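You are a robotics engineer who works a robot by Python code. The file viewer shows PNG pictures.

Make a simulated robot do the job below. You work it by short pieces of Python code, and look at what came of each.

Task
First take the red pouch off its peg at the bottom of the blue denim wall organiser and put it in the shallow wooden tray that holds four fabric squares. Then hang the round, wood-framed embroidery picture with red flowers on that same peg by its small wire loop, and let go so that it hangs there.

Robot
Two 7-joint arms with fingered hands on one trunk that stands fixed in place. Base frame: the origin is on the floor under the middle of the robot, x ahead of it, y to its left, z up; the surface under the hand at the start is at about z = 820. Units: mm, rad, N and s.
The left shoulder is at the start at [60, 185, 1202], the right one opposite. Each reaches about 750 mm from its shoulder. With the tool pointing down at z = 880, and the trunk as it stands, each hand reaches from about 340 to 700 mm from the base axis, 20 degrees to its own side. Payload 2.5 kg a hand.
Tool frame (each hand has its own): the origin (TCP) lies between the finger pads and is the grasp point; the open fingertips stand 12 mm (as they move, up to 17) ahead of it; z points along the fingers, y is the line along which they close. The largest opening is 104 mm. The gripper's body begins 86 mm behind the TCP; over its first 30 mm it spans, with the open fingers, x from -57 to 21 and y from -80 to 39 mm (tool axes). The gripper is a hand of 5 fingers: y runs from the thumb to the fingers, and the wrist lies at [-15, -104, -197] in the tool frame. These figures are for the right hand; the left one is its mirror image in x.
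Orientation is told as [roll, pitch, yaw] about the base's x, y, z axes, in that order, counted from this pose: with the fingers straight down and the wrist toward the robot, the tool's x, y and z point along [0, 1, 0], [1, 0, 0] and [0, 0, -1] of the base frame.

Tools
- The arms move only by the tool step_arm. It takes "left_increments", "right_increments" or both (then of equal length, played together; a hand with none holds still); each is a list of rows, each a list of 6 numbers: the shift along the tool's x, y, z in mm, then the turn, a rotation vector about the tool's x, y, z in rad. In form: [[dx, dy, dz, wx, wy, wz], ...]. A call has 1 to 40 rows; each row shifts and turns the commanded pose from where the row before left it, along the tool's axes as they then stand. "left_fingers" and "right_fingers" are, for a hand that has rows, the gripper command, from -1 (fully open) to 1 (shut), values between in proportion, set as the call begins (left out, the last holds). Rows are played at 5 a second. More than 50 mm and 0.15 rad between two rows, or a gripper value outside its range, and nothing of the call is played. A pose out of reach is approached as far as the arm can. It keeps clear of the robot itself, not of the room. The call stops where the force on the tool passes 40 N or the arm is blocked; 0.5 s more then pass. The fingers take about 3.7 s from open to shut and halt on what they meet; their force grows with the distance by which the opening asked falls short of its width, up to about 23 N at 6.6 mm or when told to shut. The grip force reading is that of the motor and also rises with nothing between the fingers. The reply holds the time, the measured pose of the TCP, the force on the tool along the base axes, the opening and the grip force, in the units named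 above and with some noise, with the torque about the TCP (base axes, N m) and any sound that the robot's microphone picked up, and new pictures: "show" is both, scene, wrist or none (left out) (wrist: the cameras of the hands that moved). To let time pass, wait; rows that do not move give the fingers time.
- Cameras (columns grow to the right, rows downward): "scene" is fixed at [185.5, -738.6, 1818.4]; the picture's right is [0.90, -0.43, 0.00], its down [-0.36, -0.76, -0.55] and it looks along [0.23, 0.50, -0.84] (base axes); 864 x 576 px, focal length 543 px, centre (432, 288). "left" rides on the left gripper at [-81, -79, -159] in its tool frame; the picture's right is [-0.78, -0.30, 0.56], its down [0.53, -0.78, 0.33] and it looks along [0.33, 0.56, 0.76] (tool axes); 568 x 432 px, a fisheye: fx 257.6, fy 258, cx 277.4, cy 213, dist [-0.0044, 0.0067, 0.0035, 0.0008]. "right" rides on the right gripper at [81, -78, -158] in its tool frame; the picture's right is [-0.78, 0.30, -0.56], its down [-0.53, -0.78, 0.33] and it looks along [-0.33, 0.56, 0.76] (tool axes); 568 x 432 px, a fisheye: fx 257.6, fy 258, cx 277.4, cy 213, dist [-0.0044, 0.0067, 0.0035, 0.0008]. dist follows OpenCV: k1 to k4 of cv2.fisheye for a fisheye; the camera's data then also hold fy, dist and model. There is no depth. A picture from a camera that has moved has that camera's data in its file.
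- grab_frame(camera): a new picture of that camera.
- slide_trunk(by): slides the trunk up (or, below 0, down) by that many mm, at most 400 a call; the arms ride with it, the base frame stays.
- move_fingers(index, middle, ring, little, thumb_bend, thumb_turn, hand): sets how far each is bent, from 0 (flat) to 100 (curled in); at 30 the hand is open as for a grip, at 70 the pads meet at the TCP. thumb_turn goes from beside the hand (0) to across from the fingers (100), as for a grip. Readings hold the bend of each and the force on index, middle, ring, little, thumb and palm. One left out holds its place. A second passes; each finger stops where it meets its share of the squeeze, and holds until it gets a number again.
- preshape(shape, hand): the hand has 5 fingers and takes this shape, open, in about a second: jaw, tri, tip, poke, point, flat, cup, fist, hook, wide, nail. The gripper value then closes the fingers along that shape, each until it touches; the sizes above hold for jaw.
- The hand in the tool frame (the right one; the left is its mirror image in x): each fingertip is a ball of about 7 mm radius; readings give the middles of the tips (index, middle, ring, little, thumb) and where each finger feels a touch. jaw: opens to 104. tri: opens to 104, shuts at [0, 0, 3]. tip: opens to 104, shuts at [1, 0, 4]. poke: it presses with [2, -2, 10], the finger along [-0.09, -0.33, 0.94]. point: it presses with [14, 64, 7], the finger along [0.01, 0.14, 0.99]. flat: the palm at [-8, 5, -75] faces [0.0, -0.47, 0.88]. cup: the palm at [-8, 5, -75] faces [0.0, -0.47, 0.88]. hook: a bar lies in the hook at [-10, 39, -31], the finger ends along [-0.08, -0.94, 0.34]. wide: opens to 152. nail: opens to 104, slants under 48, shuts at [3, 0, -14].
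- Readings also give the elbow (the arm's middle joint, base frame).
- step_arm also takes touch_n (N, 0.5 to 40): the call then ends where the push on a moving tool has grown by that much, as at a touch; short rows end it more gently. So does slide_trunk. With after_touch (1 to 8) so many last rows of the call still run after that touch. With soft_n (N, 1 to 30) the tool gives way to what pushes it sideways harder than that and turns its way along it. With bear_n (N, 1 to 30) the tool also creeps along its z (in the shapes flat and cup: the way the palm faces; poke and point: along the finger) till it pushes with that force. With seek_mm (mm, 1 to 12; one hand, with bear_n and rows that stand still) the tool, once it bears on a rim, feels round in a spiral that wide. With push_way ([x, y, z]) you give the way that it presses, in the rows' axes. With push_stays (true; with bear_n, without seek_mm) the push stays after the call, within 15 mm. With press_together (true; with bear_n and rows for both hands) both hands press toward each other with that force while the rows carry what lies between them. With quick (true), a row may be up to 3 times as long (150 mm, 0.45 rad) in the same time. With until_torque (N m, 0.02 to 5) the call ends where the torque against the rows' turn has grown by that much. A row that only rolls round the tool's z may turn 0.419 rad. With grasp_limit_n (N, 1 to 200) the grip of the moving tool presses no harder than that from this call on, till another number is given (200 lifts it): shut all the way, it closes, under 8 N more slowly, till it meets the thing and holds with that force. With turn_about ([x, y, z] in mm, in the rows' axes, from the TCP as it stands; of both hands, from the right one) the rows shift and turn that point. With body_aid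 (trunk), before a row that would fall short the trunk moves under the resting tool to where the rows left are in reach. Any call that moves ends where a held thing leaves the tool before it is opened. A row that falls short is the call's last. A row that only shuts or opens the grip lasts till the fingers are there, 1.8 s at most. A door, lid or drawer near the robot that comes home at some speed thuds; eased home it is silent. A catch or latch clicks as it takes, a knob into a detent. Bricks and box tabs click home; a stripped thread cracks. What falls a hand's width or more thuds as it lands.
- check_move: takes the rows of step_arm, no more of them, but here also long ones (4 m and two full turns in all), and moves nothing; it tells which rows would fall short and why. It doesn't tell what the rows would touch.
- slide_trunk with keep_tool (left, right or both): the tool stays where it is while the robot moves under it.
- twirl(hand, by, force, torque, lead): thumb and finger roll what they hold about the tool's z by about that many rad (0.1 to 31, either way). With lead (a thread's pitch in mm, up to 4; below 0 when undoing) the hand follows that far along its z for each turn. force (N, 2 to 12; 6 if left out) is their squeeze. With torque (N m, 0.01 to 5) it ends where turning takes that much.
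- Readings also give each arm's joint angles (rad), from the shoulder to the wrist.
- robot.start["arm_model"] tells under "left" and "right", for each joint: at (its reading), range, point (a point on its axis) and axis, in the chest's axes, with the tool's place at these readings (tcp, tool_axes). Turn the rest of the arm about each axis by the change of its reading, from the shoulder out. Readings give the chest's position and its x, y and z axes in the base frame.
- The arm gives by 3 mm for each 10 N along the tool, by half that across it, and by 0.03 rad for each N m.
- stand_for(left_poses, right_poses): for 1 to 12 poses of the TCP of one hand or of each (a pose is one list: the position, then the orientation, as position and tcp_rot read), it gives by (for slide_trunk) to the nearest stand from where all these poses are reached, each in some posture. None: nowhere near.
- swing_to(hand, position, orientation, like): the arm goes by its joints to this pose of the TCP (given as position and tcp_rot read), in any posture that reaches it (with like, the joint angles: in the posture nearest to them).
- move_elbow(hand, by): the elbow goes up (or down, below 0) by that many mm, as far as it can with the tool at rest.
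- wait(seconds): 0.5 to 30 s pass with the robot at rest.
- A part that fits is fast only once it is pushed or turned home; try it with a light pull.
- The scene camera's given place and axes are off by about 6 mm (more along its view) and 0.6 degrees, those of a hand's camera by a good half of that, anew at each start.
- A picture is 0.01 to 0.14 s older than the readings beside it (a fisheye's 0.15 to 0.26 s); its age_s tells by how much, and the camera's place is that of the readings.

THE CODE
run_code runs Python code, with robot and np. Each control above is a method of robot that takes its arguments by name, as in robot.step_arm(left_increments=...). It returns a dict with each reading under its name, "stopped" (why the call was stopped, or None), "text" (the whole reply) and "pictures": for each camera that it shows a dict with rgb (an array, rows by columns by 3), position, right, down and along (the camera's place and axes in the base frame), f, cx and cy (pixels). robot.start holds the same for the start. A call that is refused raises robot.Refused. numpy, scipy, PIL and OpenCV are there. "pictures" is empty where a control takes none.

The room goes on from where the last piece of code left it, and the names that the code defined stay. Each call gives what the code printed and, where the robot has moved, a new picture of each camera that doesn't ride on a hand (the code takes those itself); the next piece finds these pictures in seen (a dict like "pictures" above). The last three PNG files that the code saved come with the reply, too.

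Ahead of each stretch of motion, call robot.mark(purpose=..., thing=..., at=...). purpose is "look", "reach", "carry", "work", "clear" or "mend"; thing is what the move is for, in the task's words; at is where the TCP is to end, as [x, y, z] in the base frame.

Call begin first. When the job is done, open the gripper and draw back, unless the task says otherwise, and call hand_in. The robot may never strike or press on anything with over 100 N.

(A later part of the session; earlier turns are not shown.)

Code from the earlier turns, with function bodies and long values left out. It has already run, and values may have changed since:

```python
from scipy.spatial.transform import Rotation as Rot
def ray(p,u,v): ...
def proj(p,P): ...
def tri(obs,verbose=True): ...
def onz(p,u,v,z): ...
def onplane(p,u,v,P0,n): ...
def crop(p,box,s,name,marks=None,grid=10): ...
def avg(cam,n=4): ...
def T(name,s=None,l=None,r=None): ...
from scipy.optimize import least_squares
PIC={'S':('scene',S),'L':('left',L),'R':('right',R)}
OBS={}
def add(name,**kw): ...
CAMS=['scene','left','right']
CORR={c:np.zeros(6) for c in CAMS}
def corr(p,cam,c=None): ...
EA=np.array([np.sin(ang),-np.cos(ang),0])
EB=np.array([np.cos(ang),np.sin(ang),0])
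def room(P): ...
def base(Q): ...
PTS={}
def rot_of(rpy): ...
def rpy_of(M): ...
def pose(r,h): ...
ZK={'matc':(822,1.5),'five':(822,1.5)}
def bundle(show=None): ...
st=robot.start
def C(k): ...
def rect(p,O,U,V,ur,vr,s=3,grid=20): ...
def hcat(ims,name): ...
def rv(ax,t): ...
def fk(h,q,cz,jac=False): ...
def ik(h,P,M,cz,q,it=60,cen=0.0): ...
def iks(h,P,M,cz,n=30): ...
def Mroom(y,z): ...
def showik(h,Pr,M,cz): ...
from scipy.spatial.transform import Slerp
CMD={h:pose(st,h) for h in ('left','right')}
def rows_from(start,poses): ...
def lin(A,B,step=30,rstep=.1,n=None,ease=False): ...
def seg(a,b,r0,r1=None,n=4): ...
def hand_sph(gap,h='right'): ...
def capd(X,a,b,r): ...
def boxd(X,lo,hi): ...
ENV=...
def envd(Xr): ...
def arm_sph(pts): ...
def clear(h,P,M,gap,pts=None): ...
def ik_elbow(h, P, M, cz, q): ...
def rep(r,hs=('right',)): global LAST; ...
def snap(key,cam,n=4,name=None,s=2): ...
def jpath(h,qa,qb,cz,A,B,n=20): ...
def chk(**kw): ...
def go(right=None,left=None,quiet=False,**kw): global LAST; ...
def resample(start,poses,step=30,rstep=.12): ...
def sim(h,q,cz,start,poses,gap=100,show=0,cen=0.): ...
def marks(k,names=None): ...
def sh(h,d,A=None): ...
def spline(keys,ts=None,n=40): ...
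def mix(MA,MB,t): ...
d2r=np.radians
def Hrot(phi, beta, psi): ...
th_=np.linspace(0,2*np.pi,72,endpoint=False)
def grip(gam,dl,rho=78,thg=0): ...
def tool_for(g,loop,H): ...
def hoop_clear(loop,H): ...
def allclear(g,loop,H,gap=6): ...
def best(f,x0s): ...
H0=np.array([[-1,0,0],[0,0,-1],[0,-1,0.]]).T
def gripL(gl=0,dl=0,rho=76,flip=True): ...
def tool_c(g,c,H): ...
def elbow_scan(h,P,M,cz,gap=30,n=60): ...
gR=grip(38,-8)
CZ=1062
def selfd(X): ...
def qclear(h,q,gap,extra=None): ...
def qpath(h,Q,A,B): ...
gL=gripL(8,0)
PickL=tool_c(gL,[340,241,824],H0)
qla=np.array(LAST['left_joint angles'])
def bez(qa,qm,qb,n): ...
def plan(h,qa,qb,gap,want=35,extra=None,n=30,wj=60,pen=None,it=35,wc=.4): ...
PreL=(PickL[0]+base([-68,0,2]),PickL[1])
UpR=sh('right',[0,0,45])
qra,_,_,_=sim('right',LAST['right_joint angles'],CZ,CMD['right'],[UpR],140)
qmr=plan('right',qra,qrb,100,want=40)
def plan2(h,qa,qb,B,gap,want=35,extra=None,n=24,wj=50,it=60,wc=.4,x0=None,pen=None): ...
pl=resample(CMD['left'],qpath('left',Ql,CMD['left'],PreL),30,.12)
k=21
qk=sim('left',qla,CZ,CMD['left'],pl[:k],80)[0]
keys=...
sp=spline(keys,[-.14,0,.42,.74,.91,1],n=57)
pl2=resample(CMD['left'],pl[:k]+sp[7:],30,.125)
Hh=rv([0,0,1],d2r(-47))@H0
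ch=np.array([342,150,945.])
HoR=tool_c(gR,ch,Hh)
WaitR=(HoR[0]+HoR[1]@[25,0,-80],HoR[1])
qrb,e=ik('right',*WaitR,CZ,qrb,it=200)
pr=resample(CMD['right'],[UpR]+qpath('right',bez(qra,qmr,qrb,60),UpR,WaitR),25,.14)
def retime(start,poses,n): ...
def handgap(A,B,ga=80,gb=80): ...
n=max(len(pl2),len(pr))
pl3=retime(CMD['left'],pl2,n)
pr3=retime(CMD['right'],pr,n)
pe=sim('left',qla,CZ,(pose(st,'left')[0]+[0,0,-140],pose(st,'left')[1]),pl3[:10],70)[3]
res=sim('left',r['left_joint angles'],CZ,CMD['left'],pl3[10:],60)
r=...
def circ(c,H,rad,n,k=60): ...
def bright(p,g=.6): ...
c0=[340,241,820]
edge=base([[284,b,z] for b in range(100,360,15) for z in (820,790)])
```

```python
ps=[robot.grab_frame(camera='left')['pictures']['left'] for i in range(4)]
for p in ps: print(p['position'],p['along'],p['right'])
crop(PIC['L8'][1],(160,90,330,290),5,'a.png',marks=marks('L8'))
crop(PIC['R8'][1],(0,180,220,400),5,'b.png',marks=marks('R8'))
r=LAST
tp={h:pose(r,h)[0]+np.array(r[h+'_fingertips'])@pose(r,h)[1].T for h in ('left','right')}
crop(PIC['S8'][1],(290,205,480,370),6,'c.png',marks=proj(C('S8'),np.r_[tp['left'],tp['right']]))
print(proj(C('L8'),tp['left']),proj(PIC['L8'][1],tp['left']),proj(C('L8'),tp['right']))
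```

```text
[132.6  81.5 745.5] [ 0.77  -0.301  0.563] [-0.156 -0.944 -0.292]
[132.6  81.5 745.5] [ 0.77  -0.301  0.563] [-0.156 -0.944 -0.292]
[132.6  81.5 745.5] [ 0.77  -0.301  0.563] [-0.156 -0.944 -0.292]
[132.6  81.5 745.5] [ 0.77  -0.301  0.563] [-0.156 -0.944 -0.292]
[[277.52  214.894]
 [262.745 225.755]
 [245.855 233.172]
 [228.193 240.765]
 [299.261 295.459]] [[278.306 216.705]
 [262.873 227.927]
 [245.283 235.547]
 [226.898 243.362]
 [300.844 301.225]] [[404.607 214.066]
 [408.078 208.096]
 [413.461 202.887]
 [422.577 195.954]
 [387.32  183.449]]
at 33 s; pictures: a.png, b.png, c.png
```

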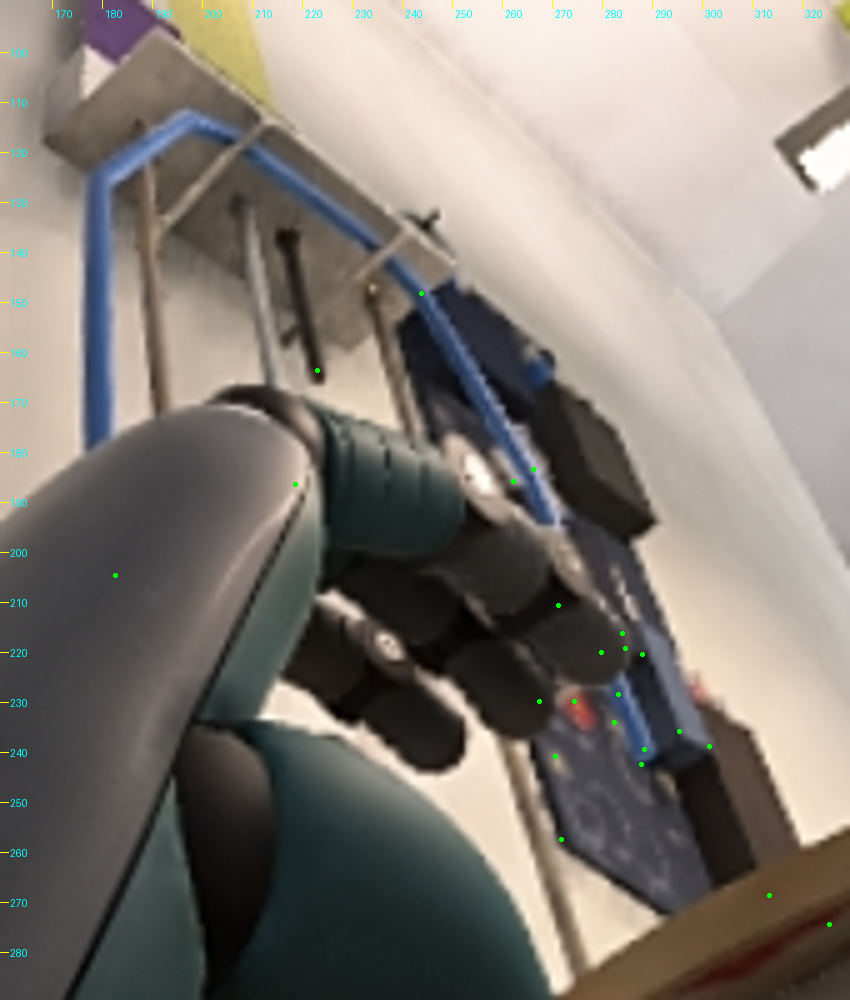

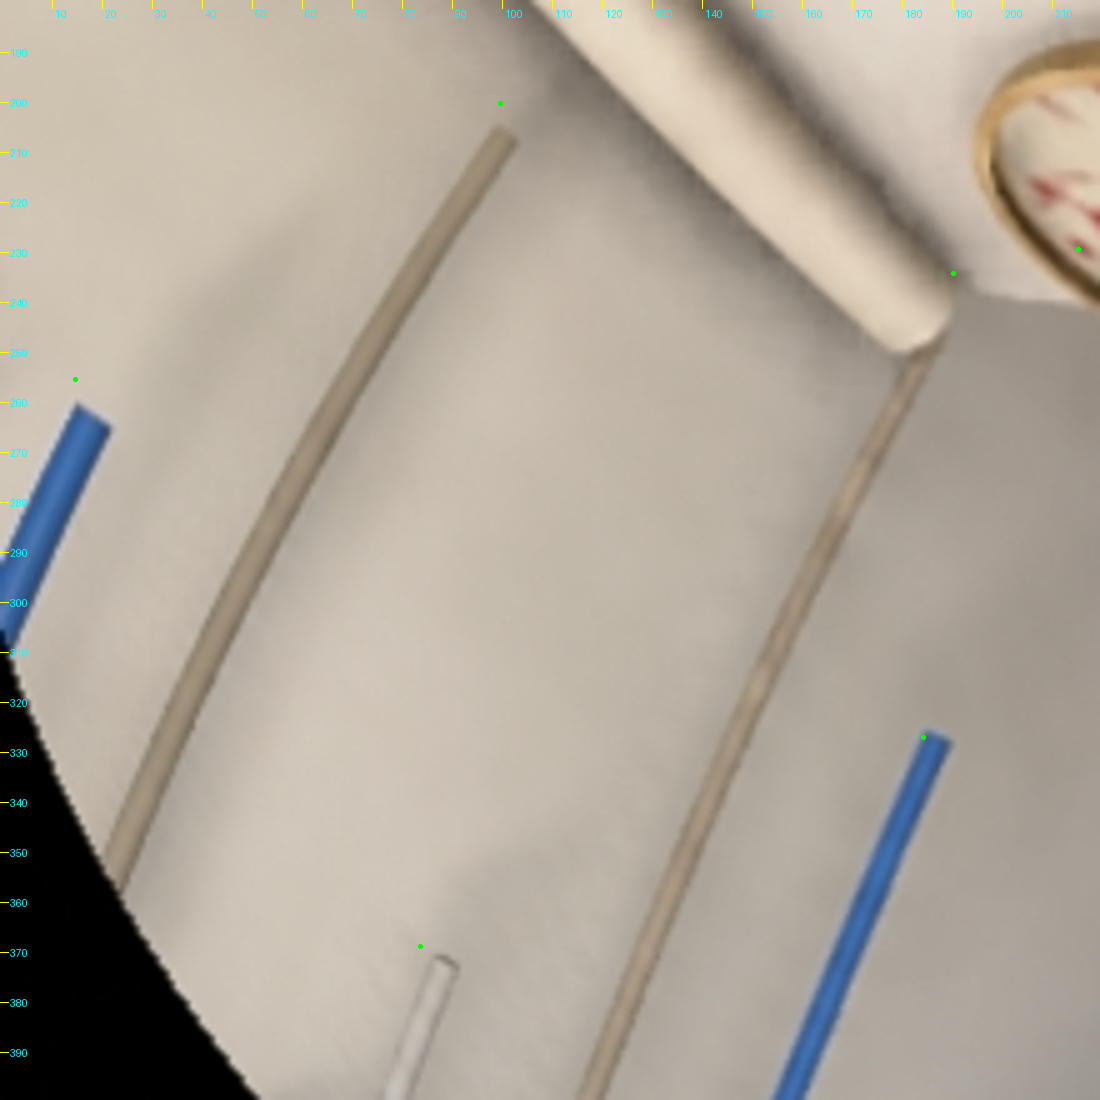

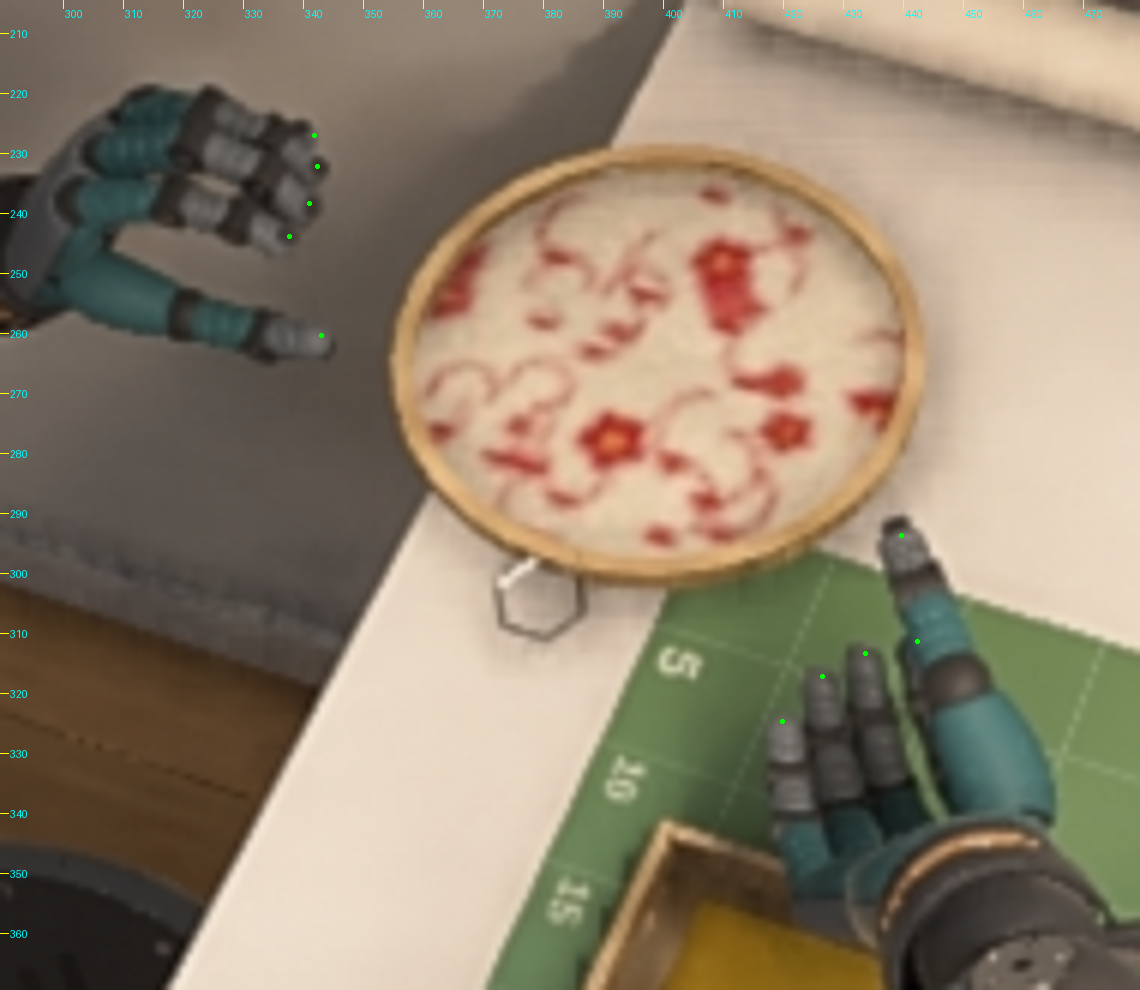

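```python
add('blue_end',R8=(18.5,262.5),L8=(289.3,241.5));add('dowelR',R8=(101.5,206));add('grey',R8=(88.7,371.6));add('blue_endL',R8=(187.3,326.5))
add('fl1',R8=(272.3,231.4));add('fl2',R8=(242.2,207.7));add('fl3',R8=(224.2,225.4));add('dot',R8=(215.4,229))
add('flower',L8=(275,231.7));add('yflower',L8=(271.3,241.7));add('orgc',L8=(271.8,258.5));add('black',L8=(223.2,165.5));add('pk2_br',L8=(302.3,240.5));add('pk2_bl',L8=(295.5,237.5))
OBS['dowelR'].pop('L',None)
PC={}
def corr(p,cam,c=None,pc=None):
    c=CORR[cam] if c is None else c
    c=np.r_[c,np.zeros(7-len(c))].copy()
    if pc is not None: c[:6]+=pc
    M=np.stack([p['right'],p['down'],p['along']],1); q=dict(p)
    q['position']=p['position']+M@c[:3]; M2=M@Rot.from_rotvec(c[3:6]).as_matrix()
    q['right'],q['down'],q['along']=M2.T; q['f']=p['f']*(1+c[6])
    if 'fy' in p: q['fy']=p['fy']*(1+c[6])
    return q
def C(k): return corr(PIC[k][1],PIC[k][0],pc=PC.get(k))
KNOWN=[('S8',tp['left'][0],np.array([336,243.7]),1.2),('S8',tp['left'][1],np.array([339.5,238]),1.2),('S8',tp['left'][4],np.array([341.7,261]),1.2),
 ('S8',tp['right'][1],np.array([433.5,315]),1.2),('S8',tp['right'][2],np.array([426.3,318.7]),1.2),('S8',tp['right'][3],np.array([420.3,326.8]),1.2),('S8',tp['right'][4],np.array([440,295.5]),1.2)]
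OWN=[('L8',tp['left'][0],np.array([277.5,218])),('L8',tp['left'][1],np.array([262.5,229.5])),('L8',tp['left'][2],np.array([245.5,236.7])),('L8',tp['left'][4],np.array([302,301])),
 ('R8',tp['right'][0],np.array([280,222])),('R8',tp['right'][1],np.array([295.7,232.5])),('R8',tp['right'][2],np.array([312.5,240])),('R8',tp['right'][4],np.array([256,305]))]
def bundle(show=None,sp=1.0,sr=.003,sf=.006):
    names=[n for n in OBS if len(OBS[n])>1]; keys=[k for k in PIC if any(k in OBS[n] for n in names)]; hk=[k for k in keys if PIC[k][0]!='scene']
    X0=np.array([tri([(PIC[k][1],*uv) for k,uv in OBS[n].items()])[0] for n in names])
    sc=np.array([1,1,1,.001,.001,.001,.001]); o=21+6*len(hk)
    IDX={k:[i for i,n in enumerate(names) if k in OBS[n]] for k in keys}; UV={k:np.array([OBS[names[i]][k] for i in IDX[k]]) for k in keys}
    def un(x): return {c:x[7*i:7*i+7]*sc for i,c in enumerate(CAMS)},{k:x[21+6*i:27+6*i]*sc[:6] for i,k in enumerate(hk)},x[o:].reshape(-1,3)
    def f(x):
        cs,pc,X=un(x); r=[]
        for c in CAMS: r+=list(cs[c]/np.r_[(1 if c=='scene' else .6)*np.array([4,4,8,.007,.007,.007]),sf])
        for k in hk: r+=list(pc[k]/np.array([sp]*3+[sr]*3))
        for k in keys:
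            c,p=PIC[k]; r+=list(((proj(corr(p,c,cs[c],pc.get(k)),X[IDX[k]])-UV[k])/.5).ravel())
        for n,(z,s) in ZK.items(): r.append((X[names.index(n),2]-z)/s)
        for k,Xk,uv,s in KNOWN:
            c,p=PIC[k]; r+=list((proj(corr(p,c,cs[c]),Xk)-uv)/s)
        for k,Xk,uv in OWN:
            c,p=PIC[k]; r+=list((proj(corr(p,c,cs[c]),Xk)-uv)/1.5)
        return np.array(r)
    s=least_squares(f,np.r_[np.zeros(o),X0.ravel()],loss='soft_l1',f_scale=2); cs,pc,X=un(s.x); CORR.update(cs); PC.update(pc); print('cost',s.cost)
    for c in CAMS: print(c,CORR[c]/sc)
    for k in hk: print(k,(pc[k]/sc[:6]).round(1))
    for n,x in zip(names,X):
        PTS[n]=x
        if show is None or n in show: print(n,room(x).round(1),{k:round(float(np.linalg.norm(proj(C(k),x)-uv)),1) for k,uv in OBS[n].items()})
ZK={'matc':(821,3),'five':(821,3)}
bundle(show=['tiptop','tipbot','pegroot','blue_end','fl1','fl2','fl3','dot','lv1','lv2','lv3','lv4','dowelR','five','matc','grey','blue_endL','pk3_bl','orgc'])
for uv in ((320,286.3),(360,262),(400,239.5)): print('table edge',room(onplane(C('L8'),*uv,base([284,0,0]),EA)))
hcat([rect(C(k),[0,0,830],EA,EB,(230,450),(100,360),s=2.8) for k in ('S8','R','L1')],'b.png')
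```

```text
cost 86.33586436982273
scene [-4.794 -1.371 -7.997 -6.225 -1.423 -8.426 -1.668]
left [ 0.65  -0.819 -4.145 -0.014 -1.707  6.265 -1.3  ]
right [ 0.059 -0.873  3.597 -4.365 -1.106  3.757 -0.725]
L [ 0.3  0.9  0.3 -1.4  0.2  2.2]
R [-1.2 -0.2  1.4  2.4  0.  -2.3]
R1 [ 0.2  0.5  0.3 -0.8 -0.9 -0.5]
L1 [ 0.1  0.5 -0.9 -2.1 -1.   0.1]
R2 [-0.5 -0.5  0.5 -0.4  1.   0. ]
L8 [-0.  -0.2  0.1  0.8  0.  -0.1]
R8 [ 0.1 -0.5 -2.4 -2.5 -3.  12.4]
pegroot [ 624.   460.  1147.7] {'S': 0.1, 'R': 0.6, 'L1': 0.4, 'R1': 0.5}
blue_end [ 569.3  382.7 1050.2] {'S': 0.4, 'L': 0.3, 'R': 0.6, 'R1': 0.3, 'L1': 0.3, 'R2': 0.1, 'R8': 0.4, 'L8': 0.9}
blue_endL [ 230.8  382.6 1000.7] {'L': 0.5, 'R': 0.2, 'R8': 0.4}
orgc [ 604.4  464.9 1049.7] {'S': 1.0, 'L': 0.4, 'R': 0.6, 'R1': 0.1, 'L1': 0.1, 'R2': 0.5, 'L8': 0.4}
matc [997.1 188.2 821.8] {'S': 0.3, 'L': 0.6, 'L1': 0.3, 'R1': 0.1}
fl1 [336.2 206.4 824.1] {'S': 0.3, 'L': 0.2, 'R': 0.2, 'L1': 0.2, 'R8': 0.3}
fl2 [395.8 232.5 825.1] {'S': 0.5, 'L': 0.1, 'R': 0.2, 'L1': 0.2, 'R8': 0.5}
fl3 [344.  298.3 823.6] {'S': 0.5, 'L': 0.1, 'R': 0.2, 'L1': 0.2, 'R8': 0.0}
dot [328.8 328.  823. ] {'S': 0.3, 'L': 0.3, 'R': 0.1, 'L1': 0.3, 'R8': 0.2}
lv1 [322.5 130.8 829.9] {'S': 0.2, 'L': 0.1, 'R': 0.2}
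lv2 [330.8 116.6 828.5] {'S': 0.3, 'L': 0.5, 'R': 0.5}
lv3 [347.  116.8 827.9] {'S': 0.3, 'L': 0.3, 'R': 0.5}
lv4 [355.7 131.9 826.5] {'S': 0.1, 'L': 0.4, 'R': 0.3}
five [394.7 127.4 822.6] {'S': 0.2, 'L': 0.3, 'R': 0.1, 'L1': 0.1}
dowelR [499.6 417.1 908. ] {'S': 0.8, 'R': 0.3, 'R1': 0.1, 'R8': 0.5}
grey [ 380.1  417.7 1157.2] {'S': 0.3, 'R': 0.7, 'L1': 0.2, 'R8': 0.2}
pk3_bl [ 769.8  424.5 1022.2] {'S': 0.2, 'L': 0.2, 'R': 0.2, 'L1': 0.3}
tiptop [ 623.8  392.8 1154.9] {'R1': 0.1, 'L1': 0.6, 'S': 0.4, 'R2': 0.2}
tipbot [ 624.4  394.5 1144.9] {'R1': 0.5, 'L1': 0.3, 'S': 0.2, 'R2': 0.3}
table edge [284.    243.491 818.928]
table edge [284.    193.416 820.669]
table edge [284.    147.004 818.788]
at 33 s; pictures: b.png
```

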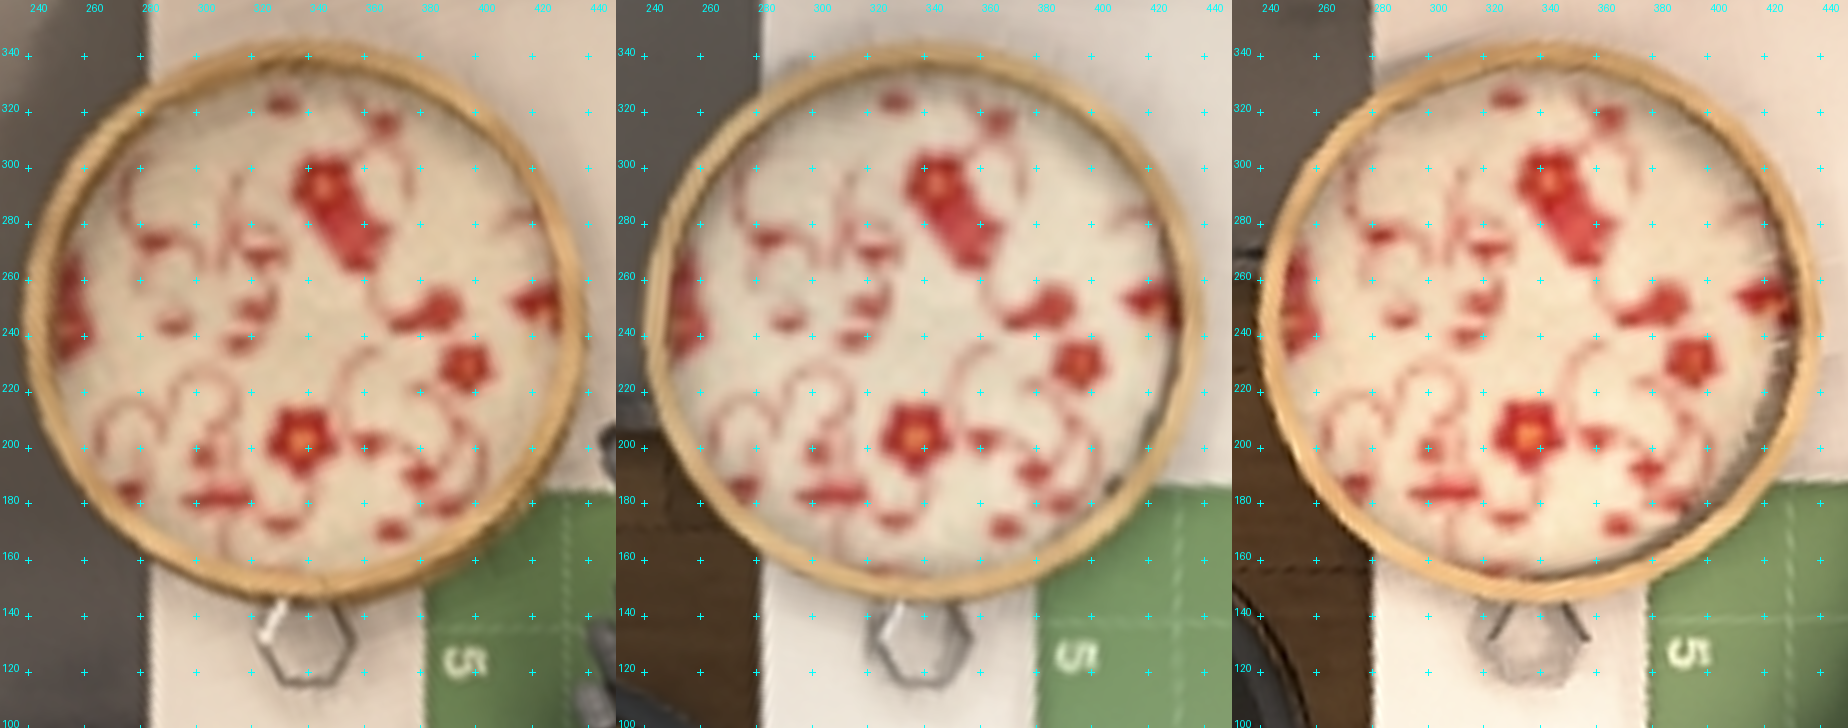

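```python
c0=np.array([339.5,246.5,823.])
PickL=tool_c(gL,c0,H0); print(room(PickL[0]))
r=go(left=lin(CMD['left'],PickL,n=6,ease=True),left_fingers=0.2)
r=go(left=[CMD['left']]*8,left_fingers=1.0,grasp_limit_n=16)
snap('L9','left',name='a.png');snap('R9','right');snap('S9','scene')
crop(PIC['R9'][1],(185,175,325,285),8,'b.png');crop(PIC['S9'][1],(310,205,460,325),7,'c.png')
```

```text
[264.24  235.923 823.   ]
t 34.9 stopped: None chest [1.9, -0.5, 1062.6]
left P [261.1 234.8 824. ] err [-3.1 -1.1  1. ] rot err [-0.004 -0.009 -0.003] F [-1.1  0.4  0.2] Mo [ 0.03  0.   -0.01] gap 42.5 grip 0.0
  q [-0.202, 0.363, -0.604, 1.667, 0.019, 0.942, 0.199] elbow [-172.  207.  808.] ff [0.0, 0.0, 0.0, 0.0, 0.0, 0.0] bend [54.0, 54.0, 54.0, 54.0, 53.0, 100.0]
  tips [[-6.1, 28.3, 3.8], [10.8, 28.7, 4.0], [26.8, 29.4, -0.5], [42.3, 30.0, -11.3], [-0.1, -28.2, 2.7]]
   left joints allow a turn about the tool's z of [2.094, -1.396]
t 38.5 stopped: None chest [1.6, -0.3, 1062.6]
left P [260.8 235.2 824.2] err [-3.5 -0.7  1.2] rot err [-0.004 -0.005  0.003] F [0.6 0.9 2.3] Mo [ 0.12 -0.02 -0.02] gap 7.2 grip 15.7
  q [-0.202, 0.365, -0.604, 1.67, 0.017, 0.941, 0.194] elbow [-172.  209.  807.] ff [9.2, 3.9, 1.7, 2.7, 14.3, 0.0] bend [68.0, 68.0, 68.0, 70.0, 67.0, 100.0]
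  tips [[-7.1, 10.4, 4.1], [11.8, 9.8, 3.4], [27.0, 10.3, 0.1], [43.9, 8.8, -12.4], [-0.7, -11.5, 2.0]]
   left_mean force [0.29, 0.14, 1.66]
   left_touch [[-6.6, 5.1, 4.0], [11.7, 4.9, 4.0], [26.6, 5.1, 0.1], [42.4, 4.0, -11.8], [0.3, -5.7, 1.7]]
   right_mean force [0.01, -0.01, 0.11]
   left joints allow a turn about the tool's z of [2.094, -1.396]
at 39 s; pictures: scene, a.png, b.png, c.png
```

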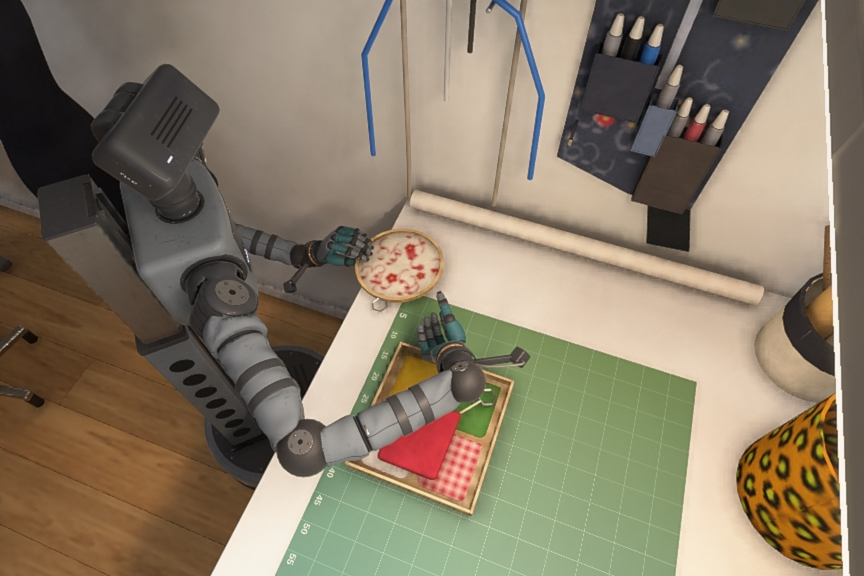

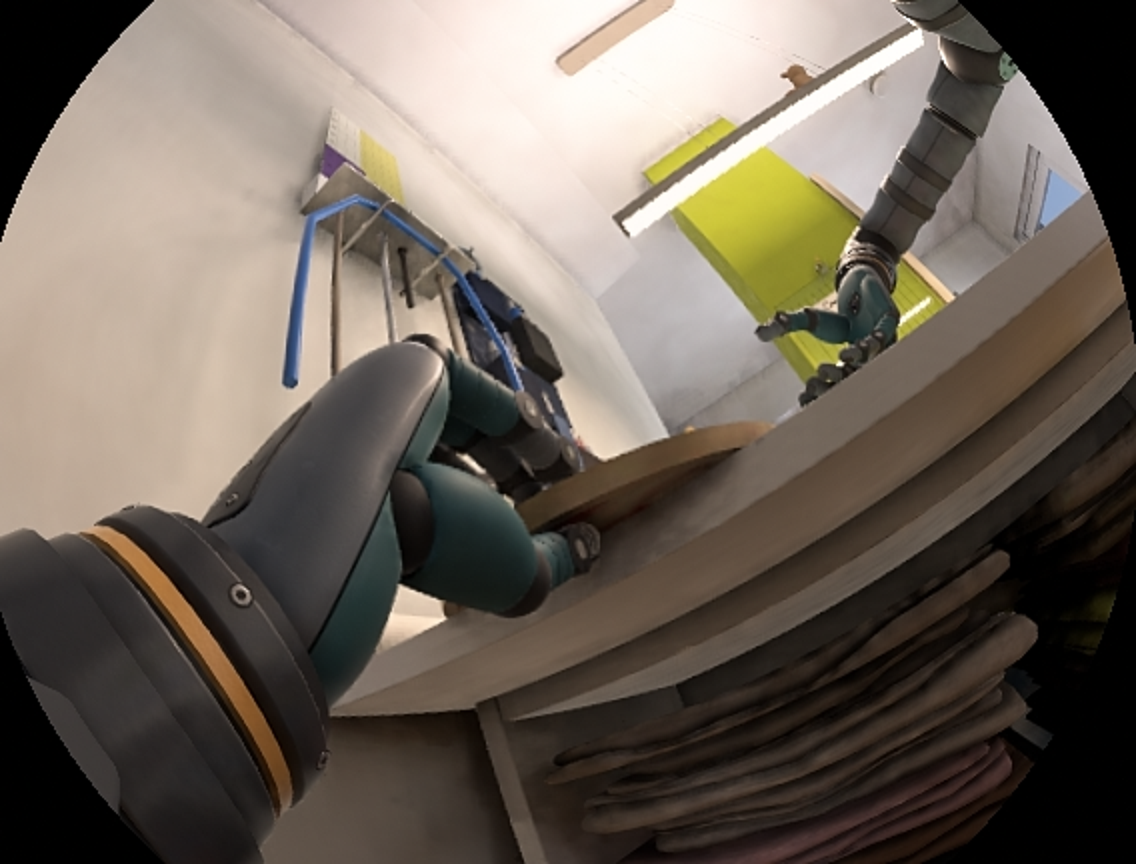

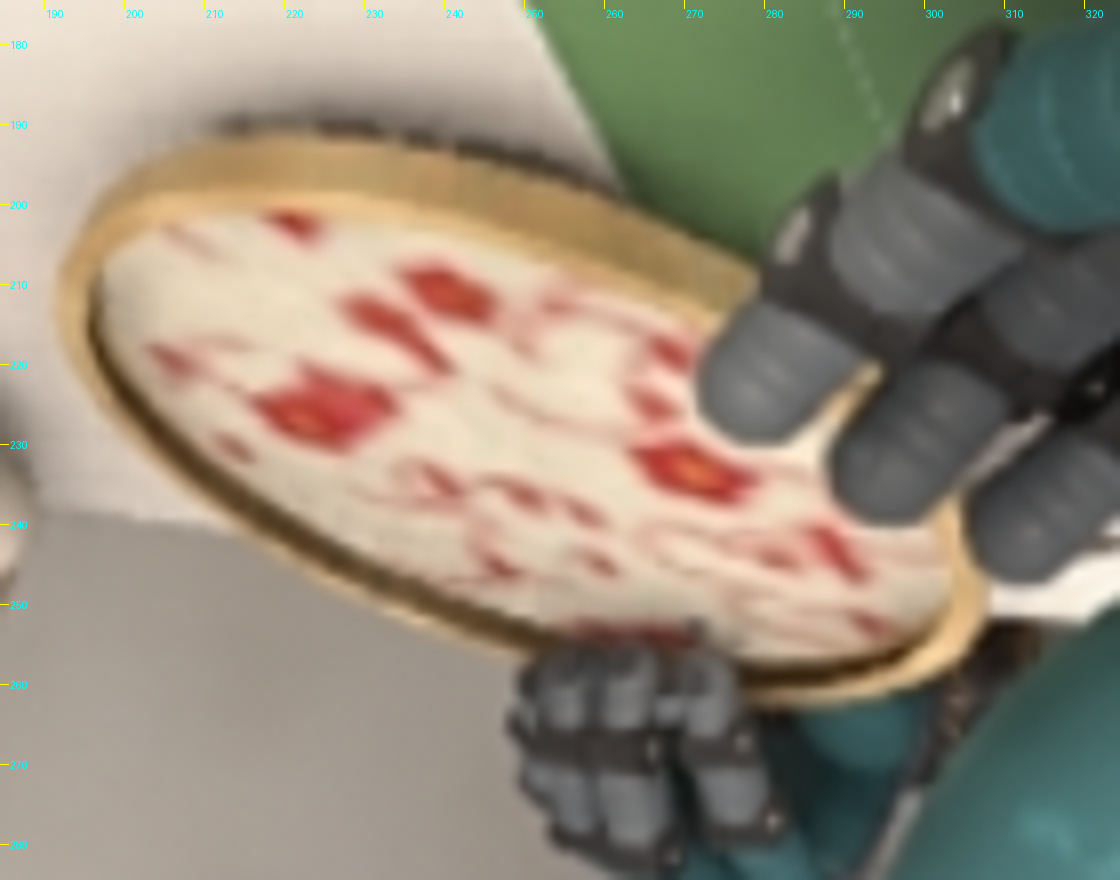

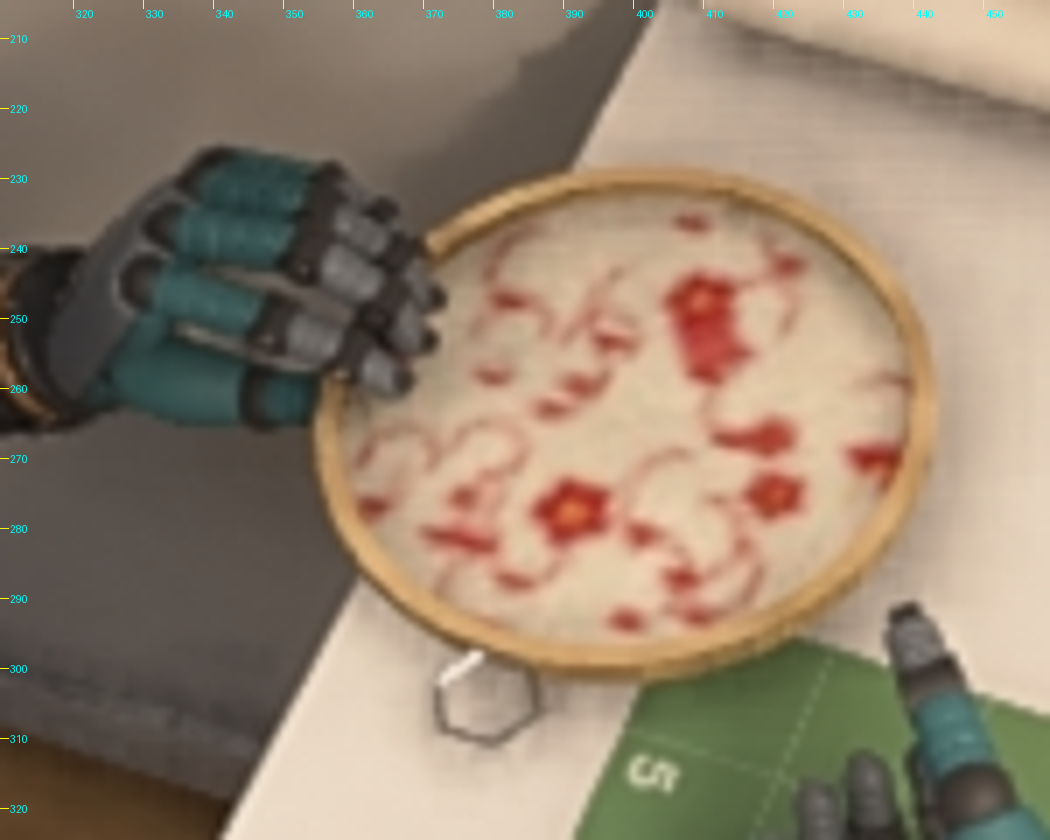

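```python
ENV.pop('hoop',None)
LOOP=np.array([0,0,114.5]); RIM=np.r_[np.stack([94*np.cos(th_),0*th_+2,94*np.sin(th_)],1),np.stack([94*np.cos(th_),0*th_-2,94*np.sin(th_)],1)]
A=CMD['left']; gL=(np.array([78.7,0,11.3]),gL[1]); HoL=tool_c(gL,ch,Hh)
keys=[A,(A[0]+base([-3,-2,35]),mix(A[1],HoL[1],.1)),(A[0]*.45+HoL[0]*.55+base([-6,0,25]),mix(A[1],HoL[1],.6)),HoL]
pl=resample(A,spline(keys,[0,.25,.65,1]),14,.075); print(len(pl))
res=sim('left',LAST['left_joint angles'],CZ,A,pl,8,show=6); c=chk(left=pl)
print([round(envd(room(p+(RIM-gL[0])@gL[1]@m.T)).min()-5) for p,m in pl])
if 'every row' in c['text']:
    robot.mark(purpose='carry',thing='embroidery picture',at=list(HoL[0]))
    r=go(left=pl)
    snap('L10','left',name='a.png');snap('R10','right',name='b.png');snap('S10','scene')
```

```text
13
[263. 236. 831.] [-0.2   0.38 -0.6   1.71  0.02  0.92  0.21] elb [-176.  213.  809.] (np.float64(10.7), 'thumb', 'table') 0.2
[261. 231. 873.] [-0.13  0.51 -0.63  1.86  0.03  0.81  0.35] elb [-183.  248.  820.] (np.float64(37.9), 'thumb', 'table') 0.2
[264. 223. 898.] [ 0.02  0.59 -0.7   1.89  0.04  0.81  0.53] elb [-173.  286.  831.] (np.float64(57.6), 'thumb', 'table') 0.2
[268. 215. 918.] [ 0.19  0.63 -0.79  1.86  0.03  0.84  0.71] elb [-153.  318.  842.] (np.float64(69.3), 'thumb', 'table') 0.1
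[275. 206. 935.] [ 0.36  0.62 -0.88  1.79  0.01  0.91  0.89] elb [-124.  341.  853.] (np.float64(76.8), 'thumb', 'table') 0.1
[280. 200. 945.] [ 0.48  0.59 -0.93  1.72 -0.01  0.98  1.  ] elb [-101.  353.  860.] (np.float64(69.2), 'arm', 'wall') 0.1
every row is in reach
[7, 21, 34, 46, 57, 66, 75, 83, 87, 89, 91, 93, 97]
t 41.5 stopped: None chest [2.8, -1.5, 1061.2]
left P [278.5 201.7 945.5] err [-1.6  1.8  0.5] rot err [ 0.001 -0.003 -0.002] F [-0.1  0.3 -0.7] Mo [0.06 0.02 0.02] gap 7.2 grip 15.3
  q [0.478, 0.599, -0.935, 1.721, -0.007, 0.976, 1.002] elbow [-103.  355.  862.] ff [9.5, 3.4, 0.7, 0.6, 15.1, 0.1] bend [67.0, 69.0, 70.0, 71.0, 67.0, 100.0]
  tips [[-4.9, 10.3, 4.1], [10.0, 10.0, 2.4], [25.8, 7.9, 0.7], [41.7, 7.0, -11.9], [-1.2, -9.4, 1.8]]
   left_touch [[-6.2, 6.6, 4.6], [9.6, 4.8, 2.8], [26.3, 1.7, -1.8], [41.0, 0.8, -13.2], [0.4, -4.9, 3.4]]
   left joints allow a turn about the tool's z of [6.283, -4.538]
at 41 s; pictures: scene, a.png, b.png
```

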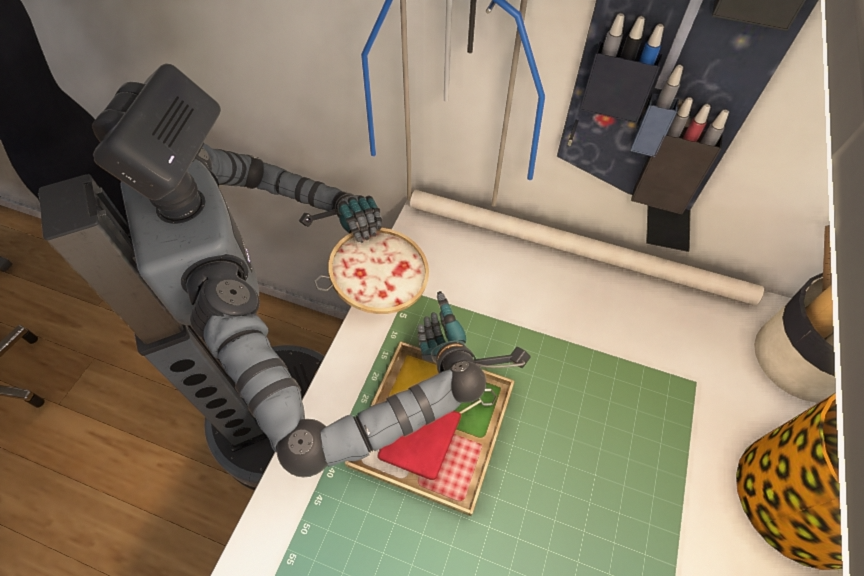

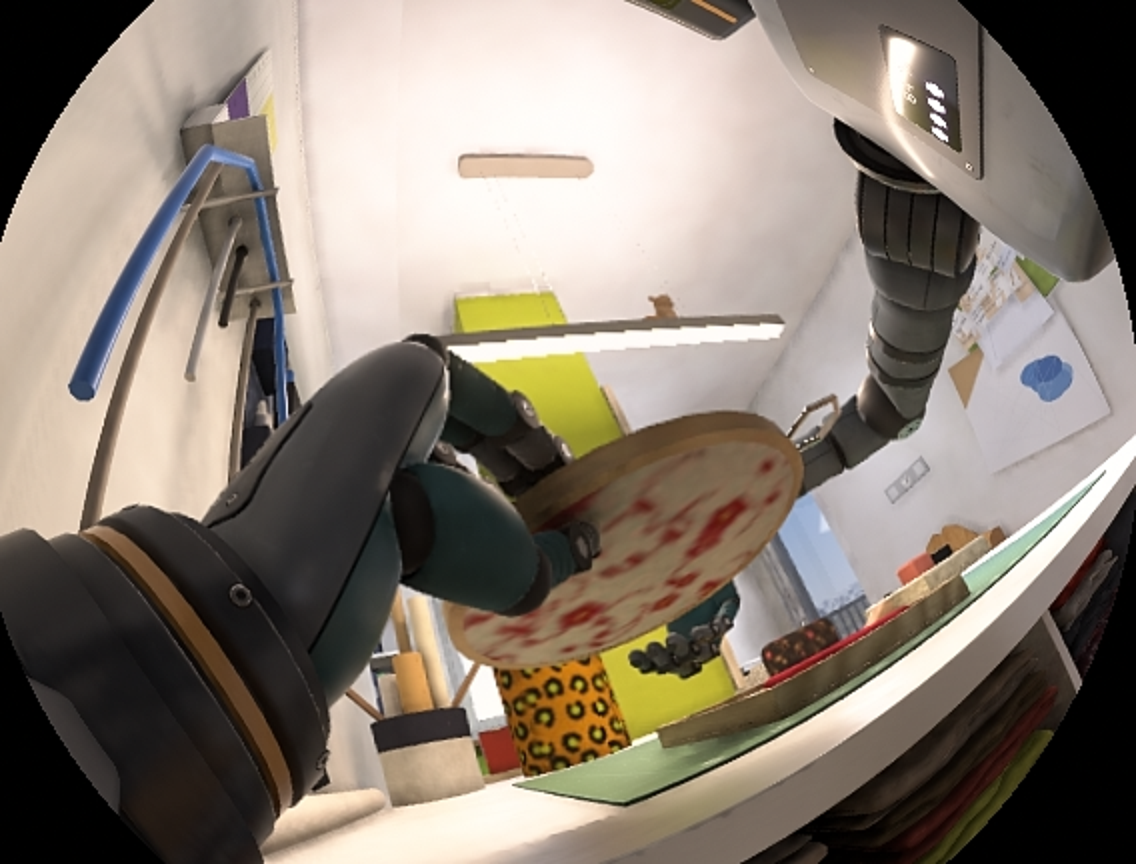

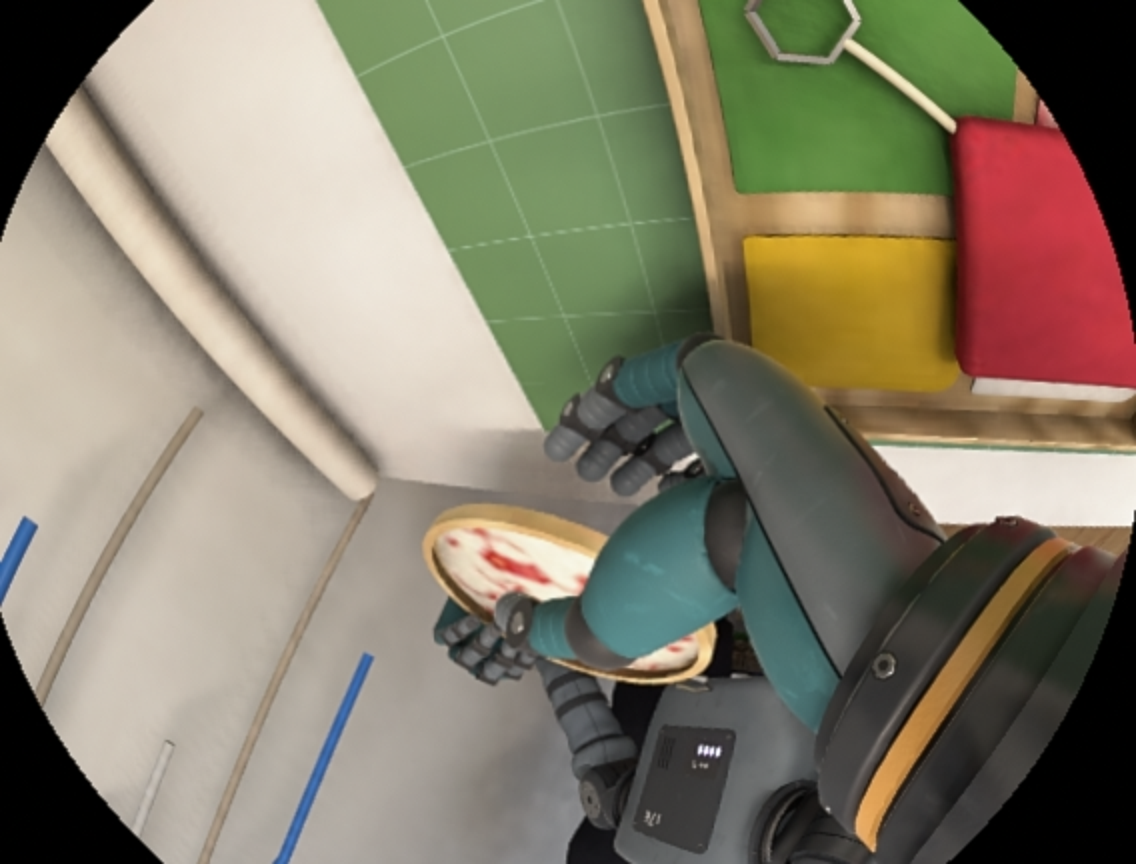

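```python
HP={k:np.array([-(room(PTS[k])[0]-339.5),1.5,-(room(PTS[k])[1]-246.5)]) for k in ('fl1','fl2','fl3','dot','dot2','dot3')}
HP.update(lv1=np.array([16.8,0,115.]),lv2=np.array([8.4,0,129.6]),lv3=np.array([-8.4,0,129.6]),lv4=np.array([-16.8,0,115.]))
def hmarks(k,c,H,nn=48): return proj(C(k),np.r_[circ(c,H,99,6,nn),circ(c,H,99,-6,nn),base(np.array(c)+np.array(list(HP.values()))@H.T)])
crop(PIC['S10'][1],(305,210,440,320),8,'a.png',marks=hmarks('S10',ch,Hh))
crop(bright(PIC['L10'][1]),(210,185,430,345),6,'b.png')
crop(PIC['R10'][1],(200,240,370,355),7,'c.png')
```

```text
at 41 s; pictures: a.png, b.png, c.png
```

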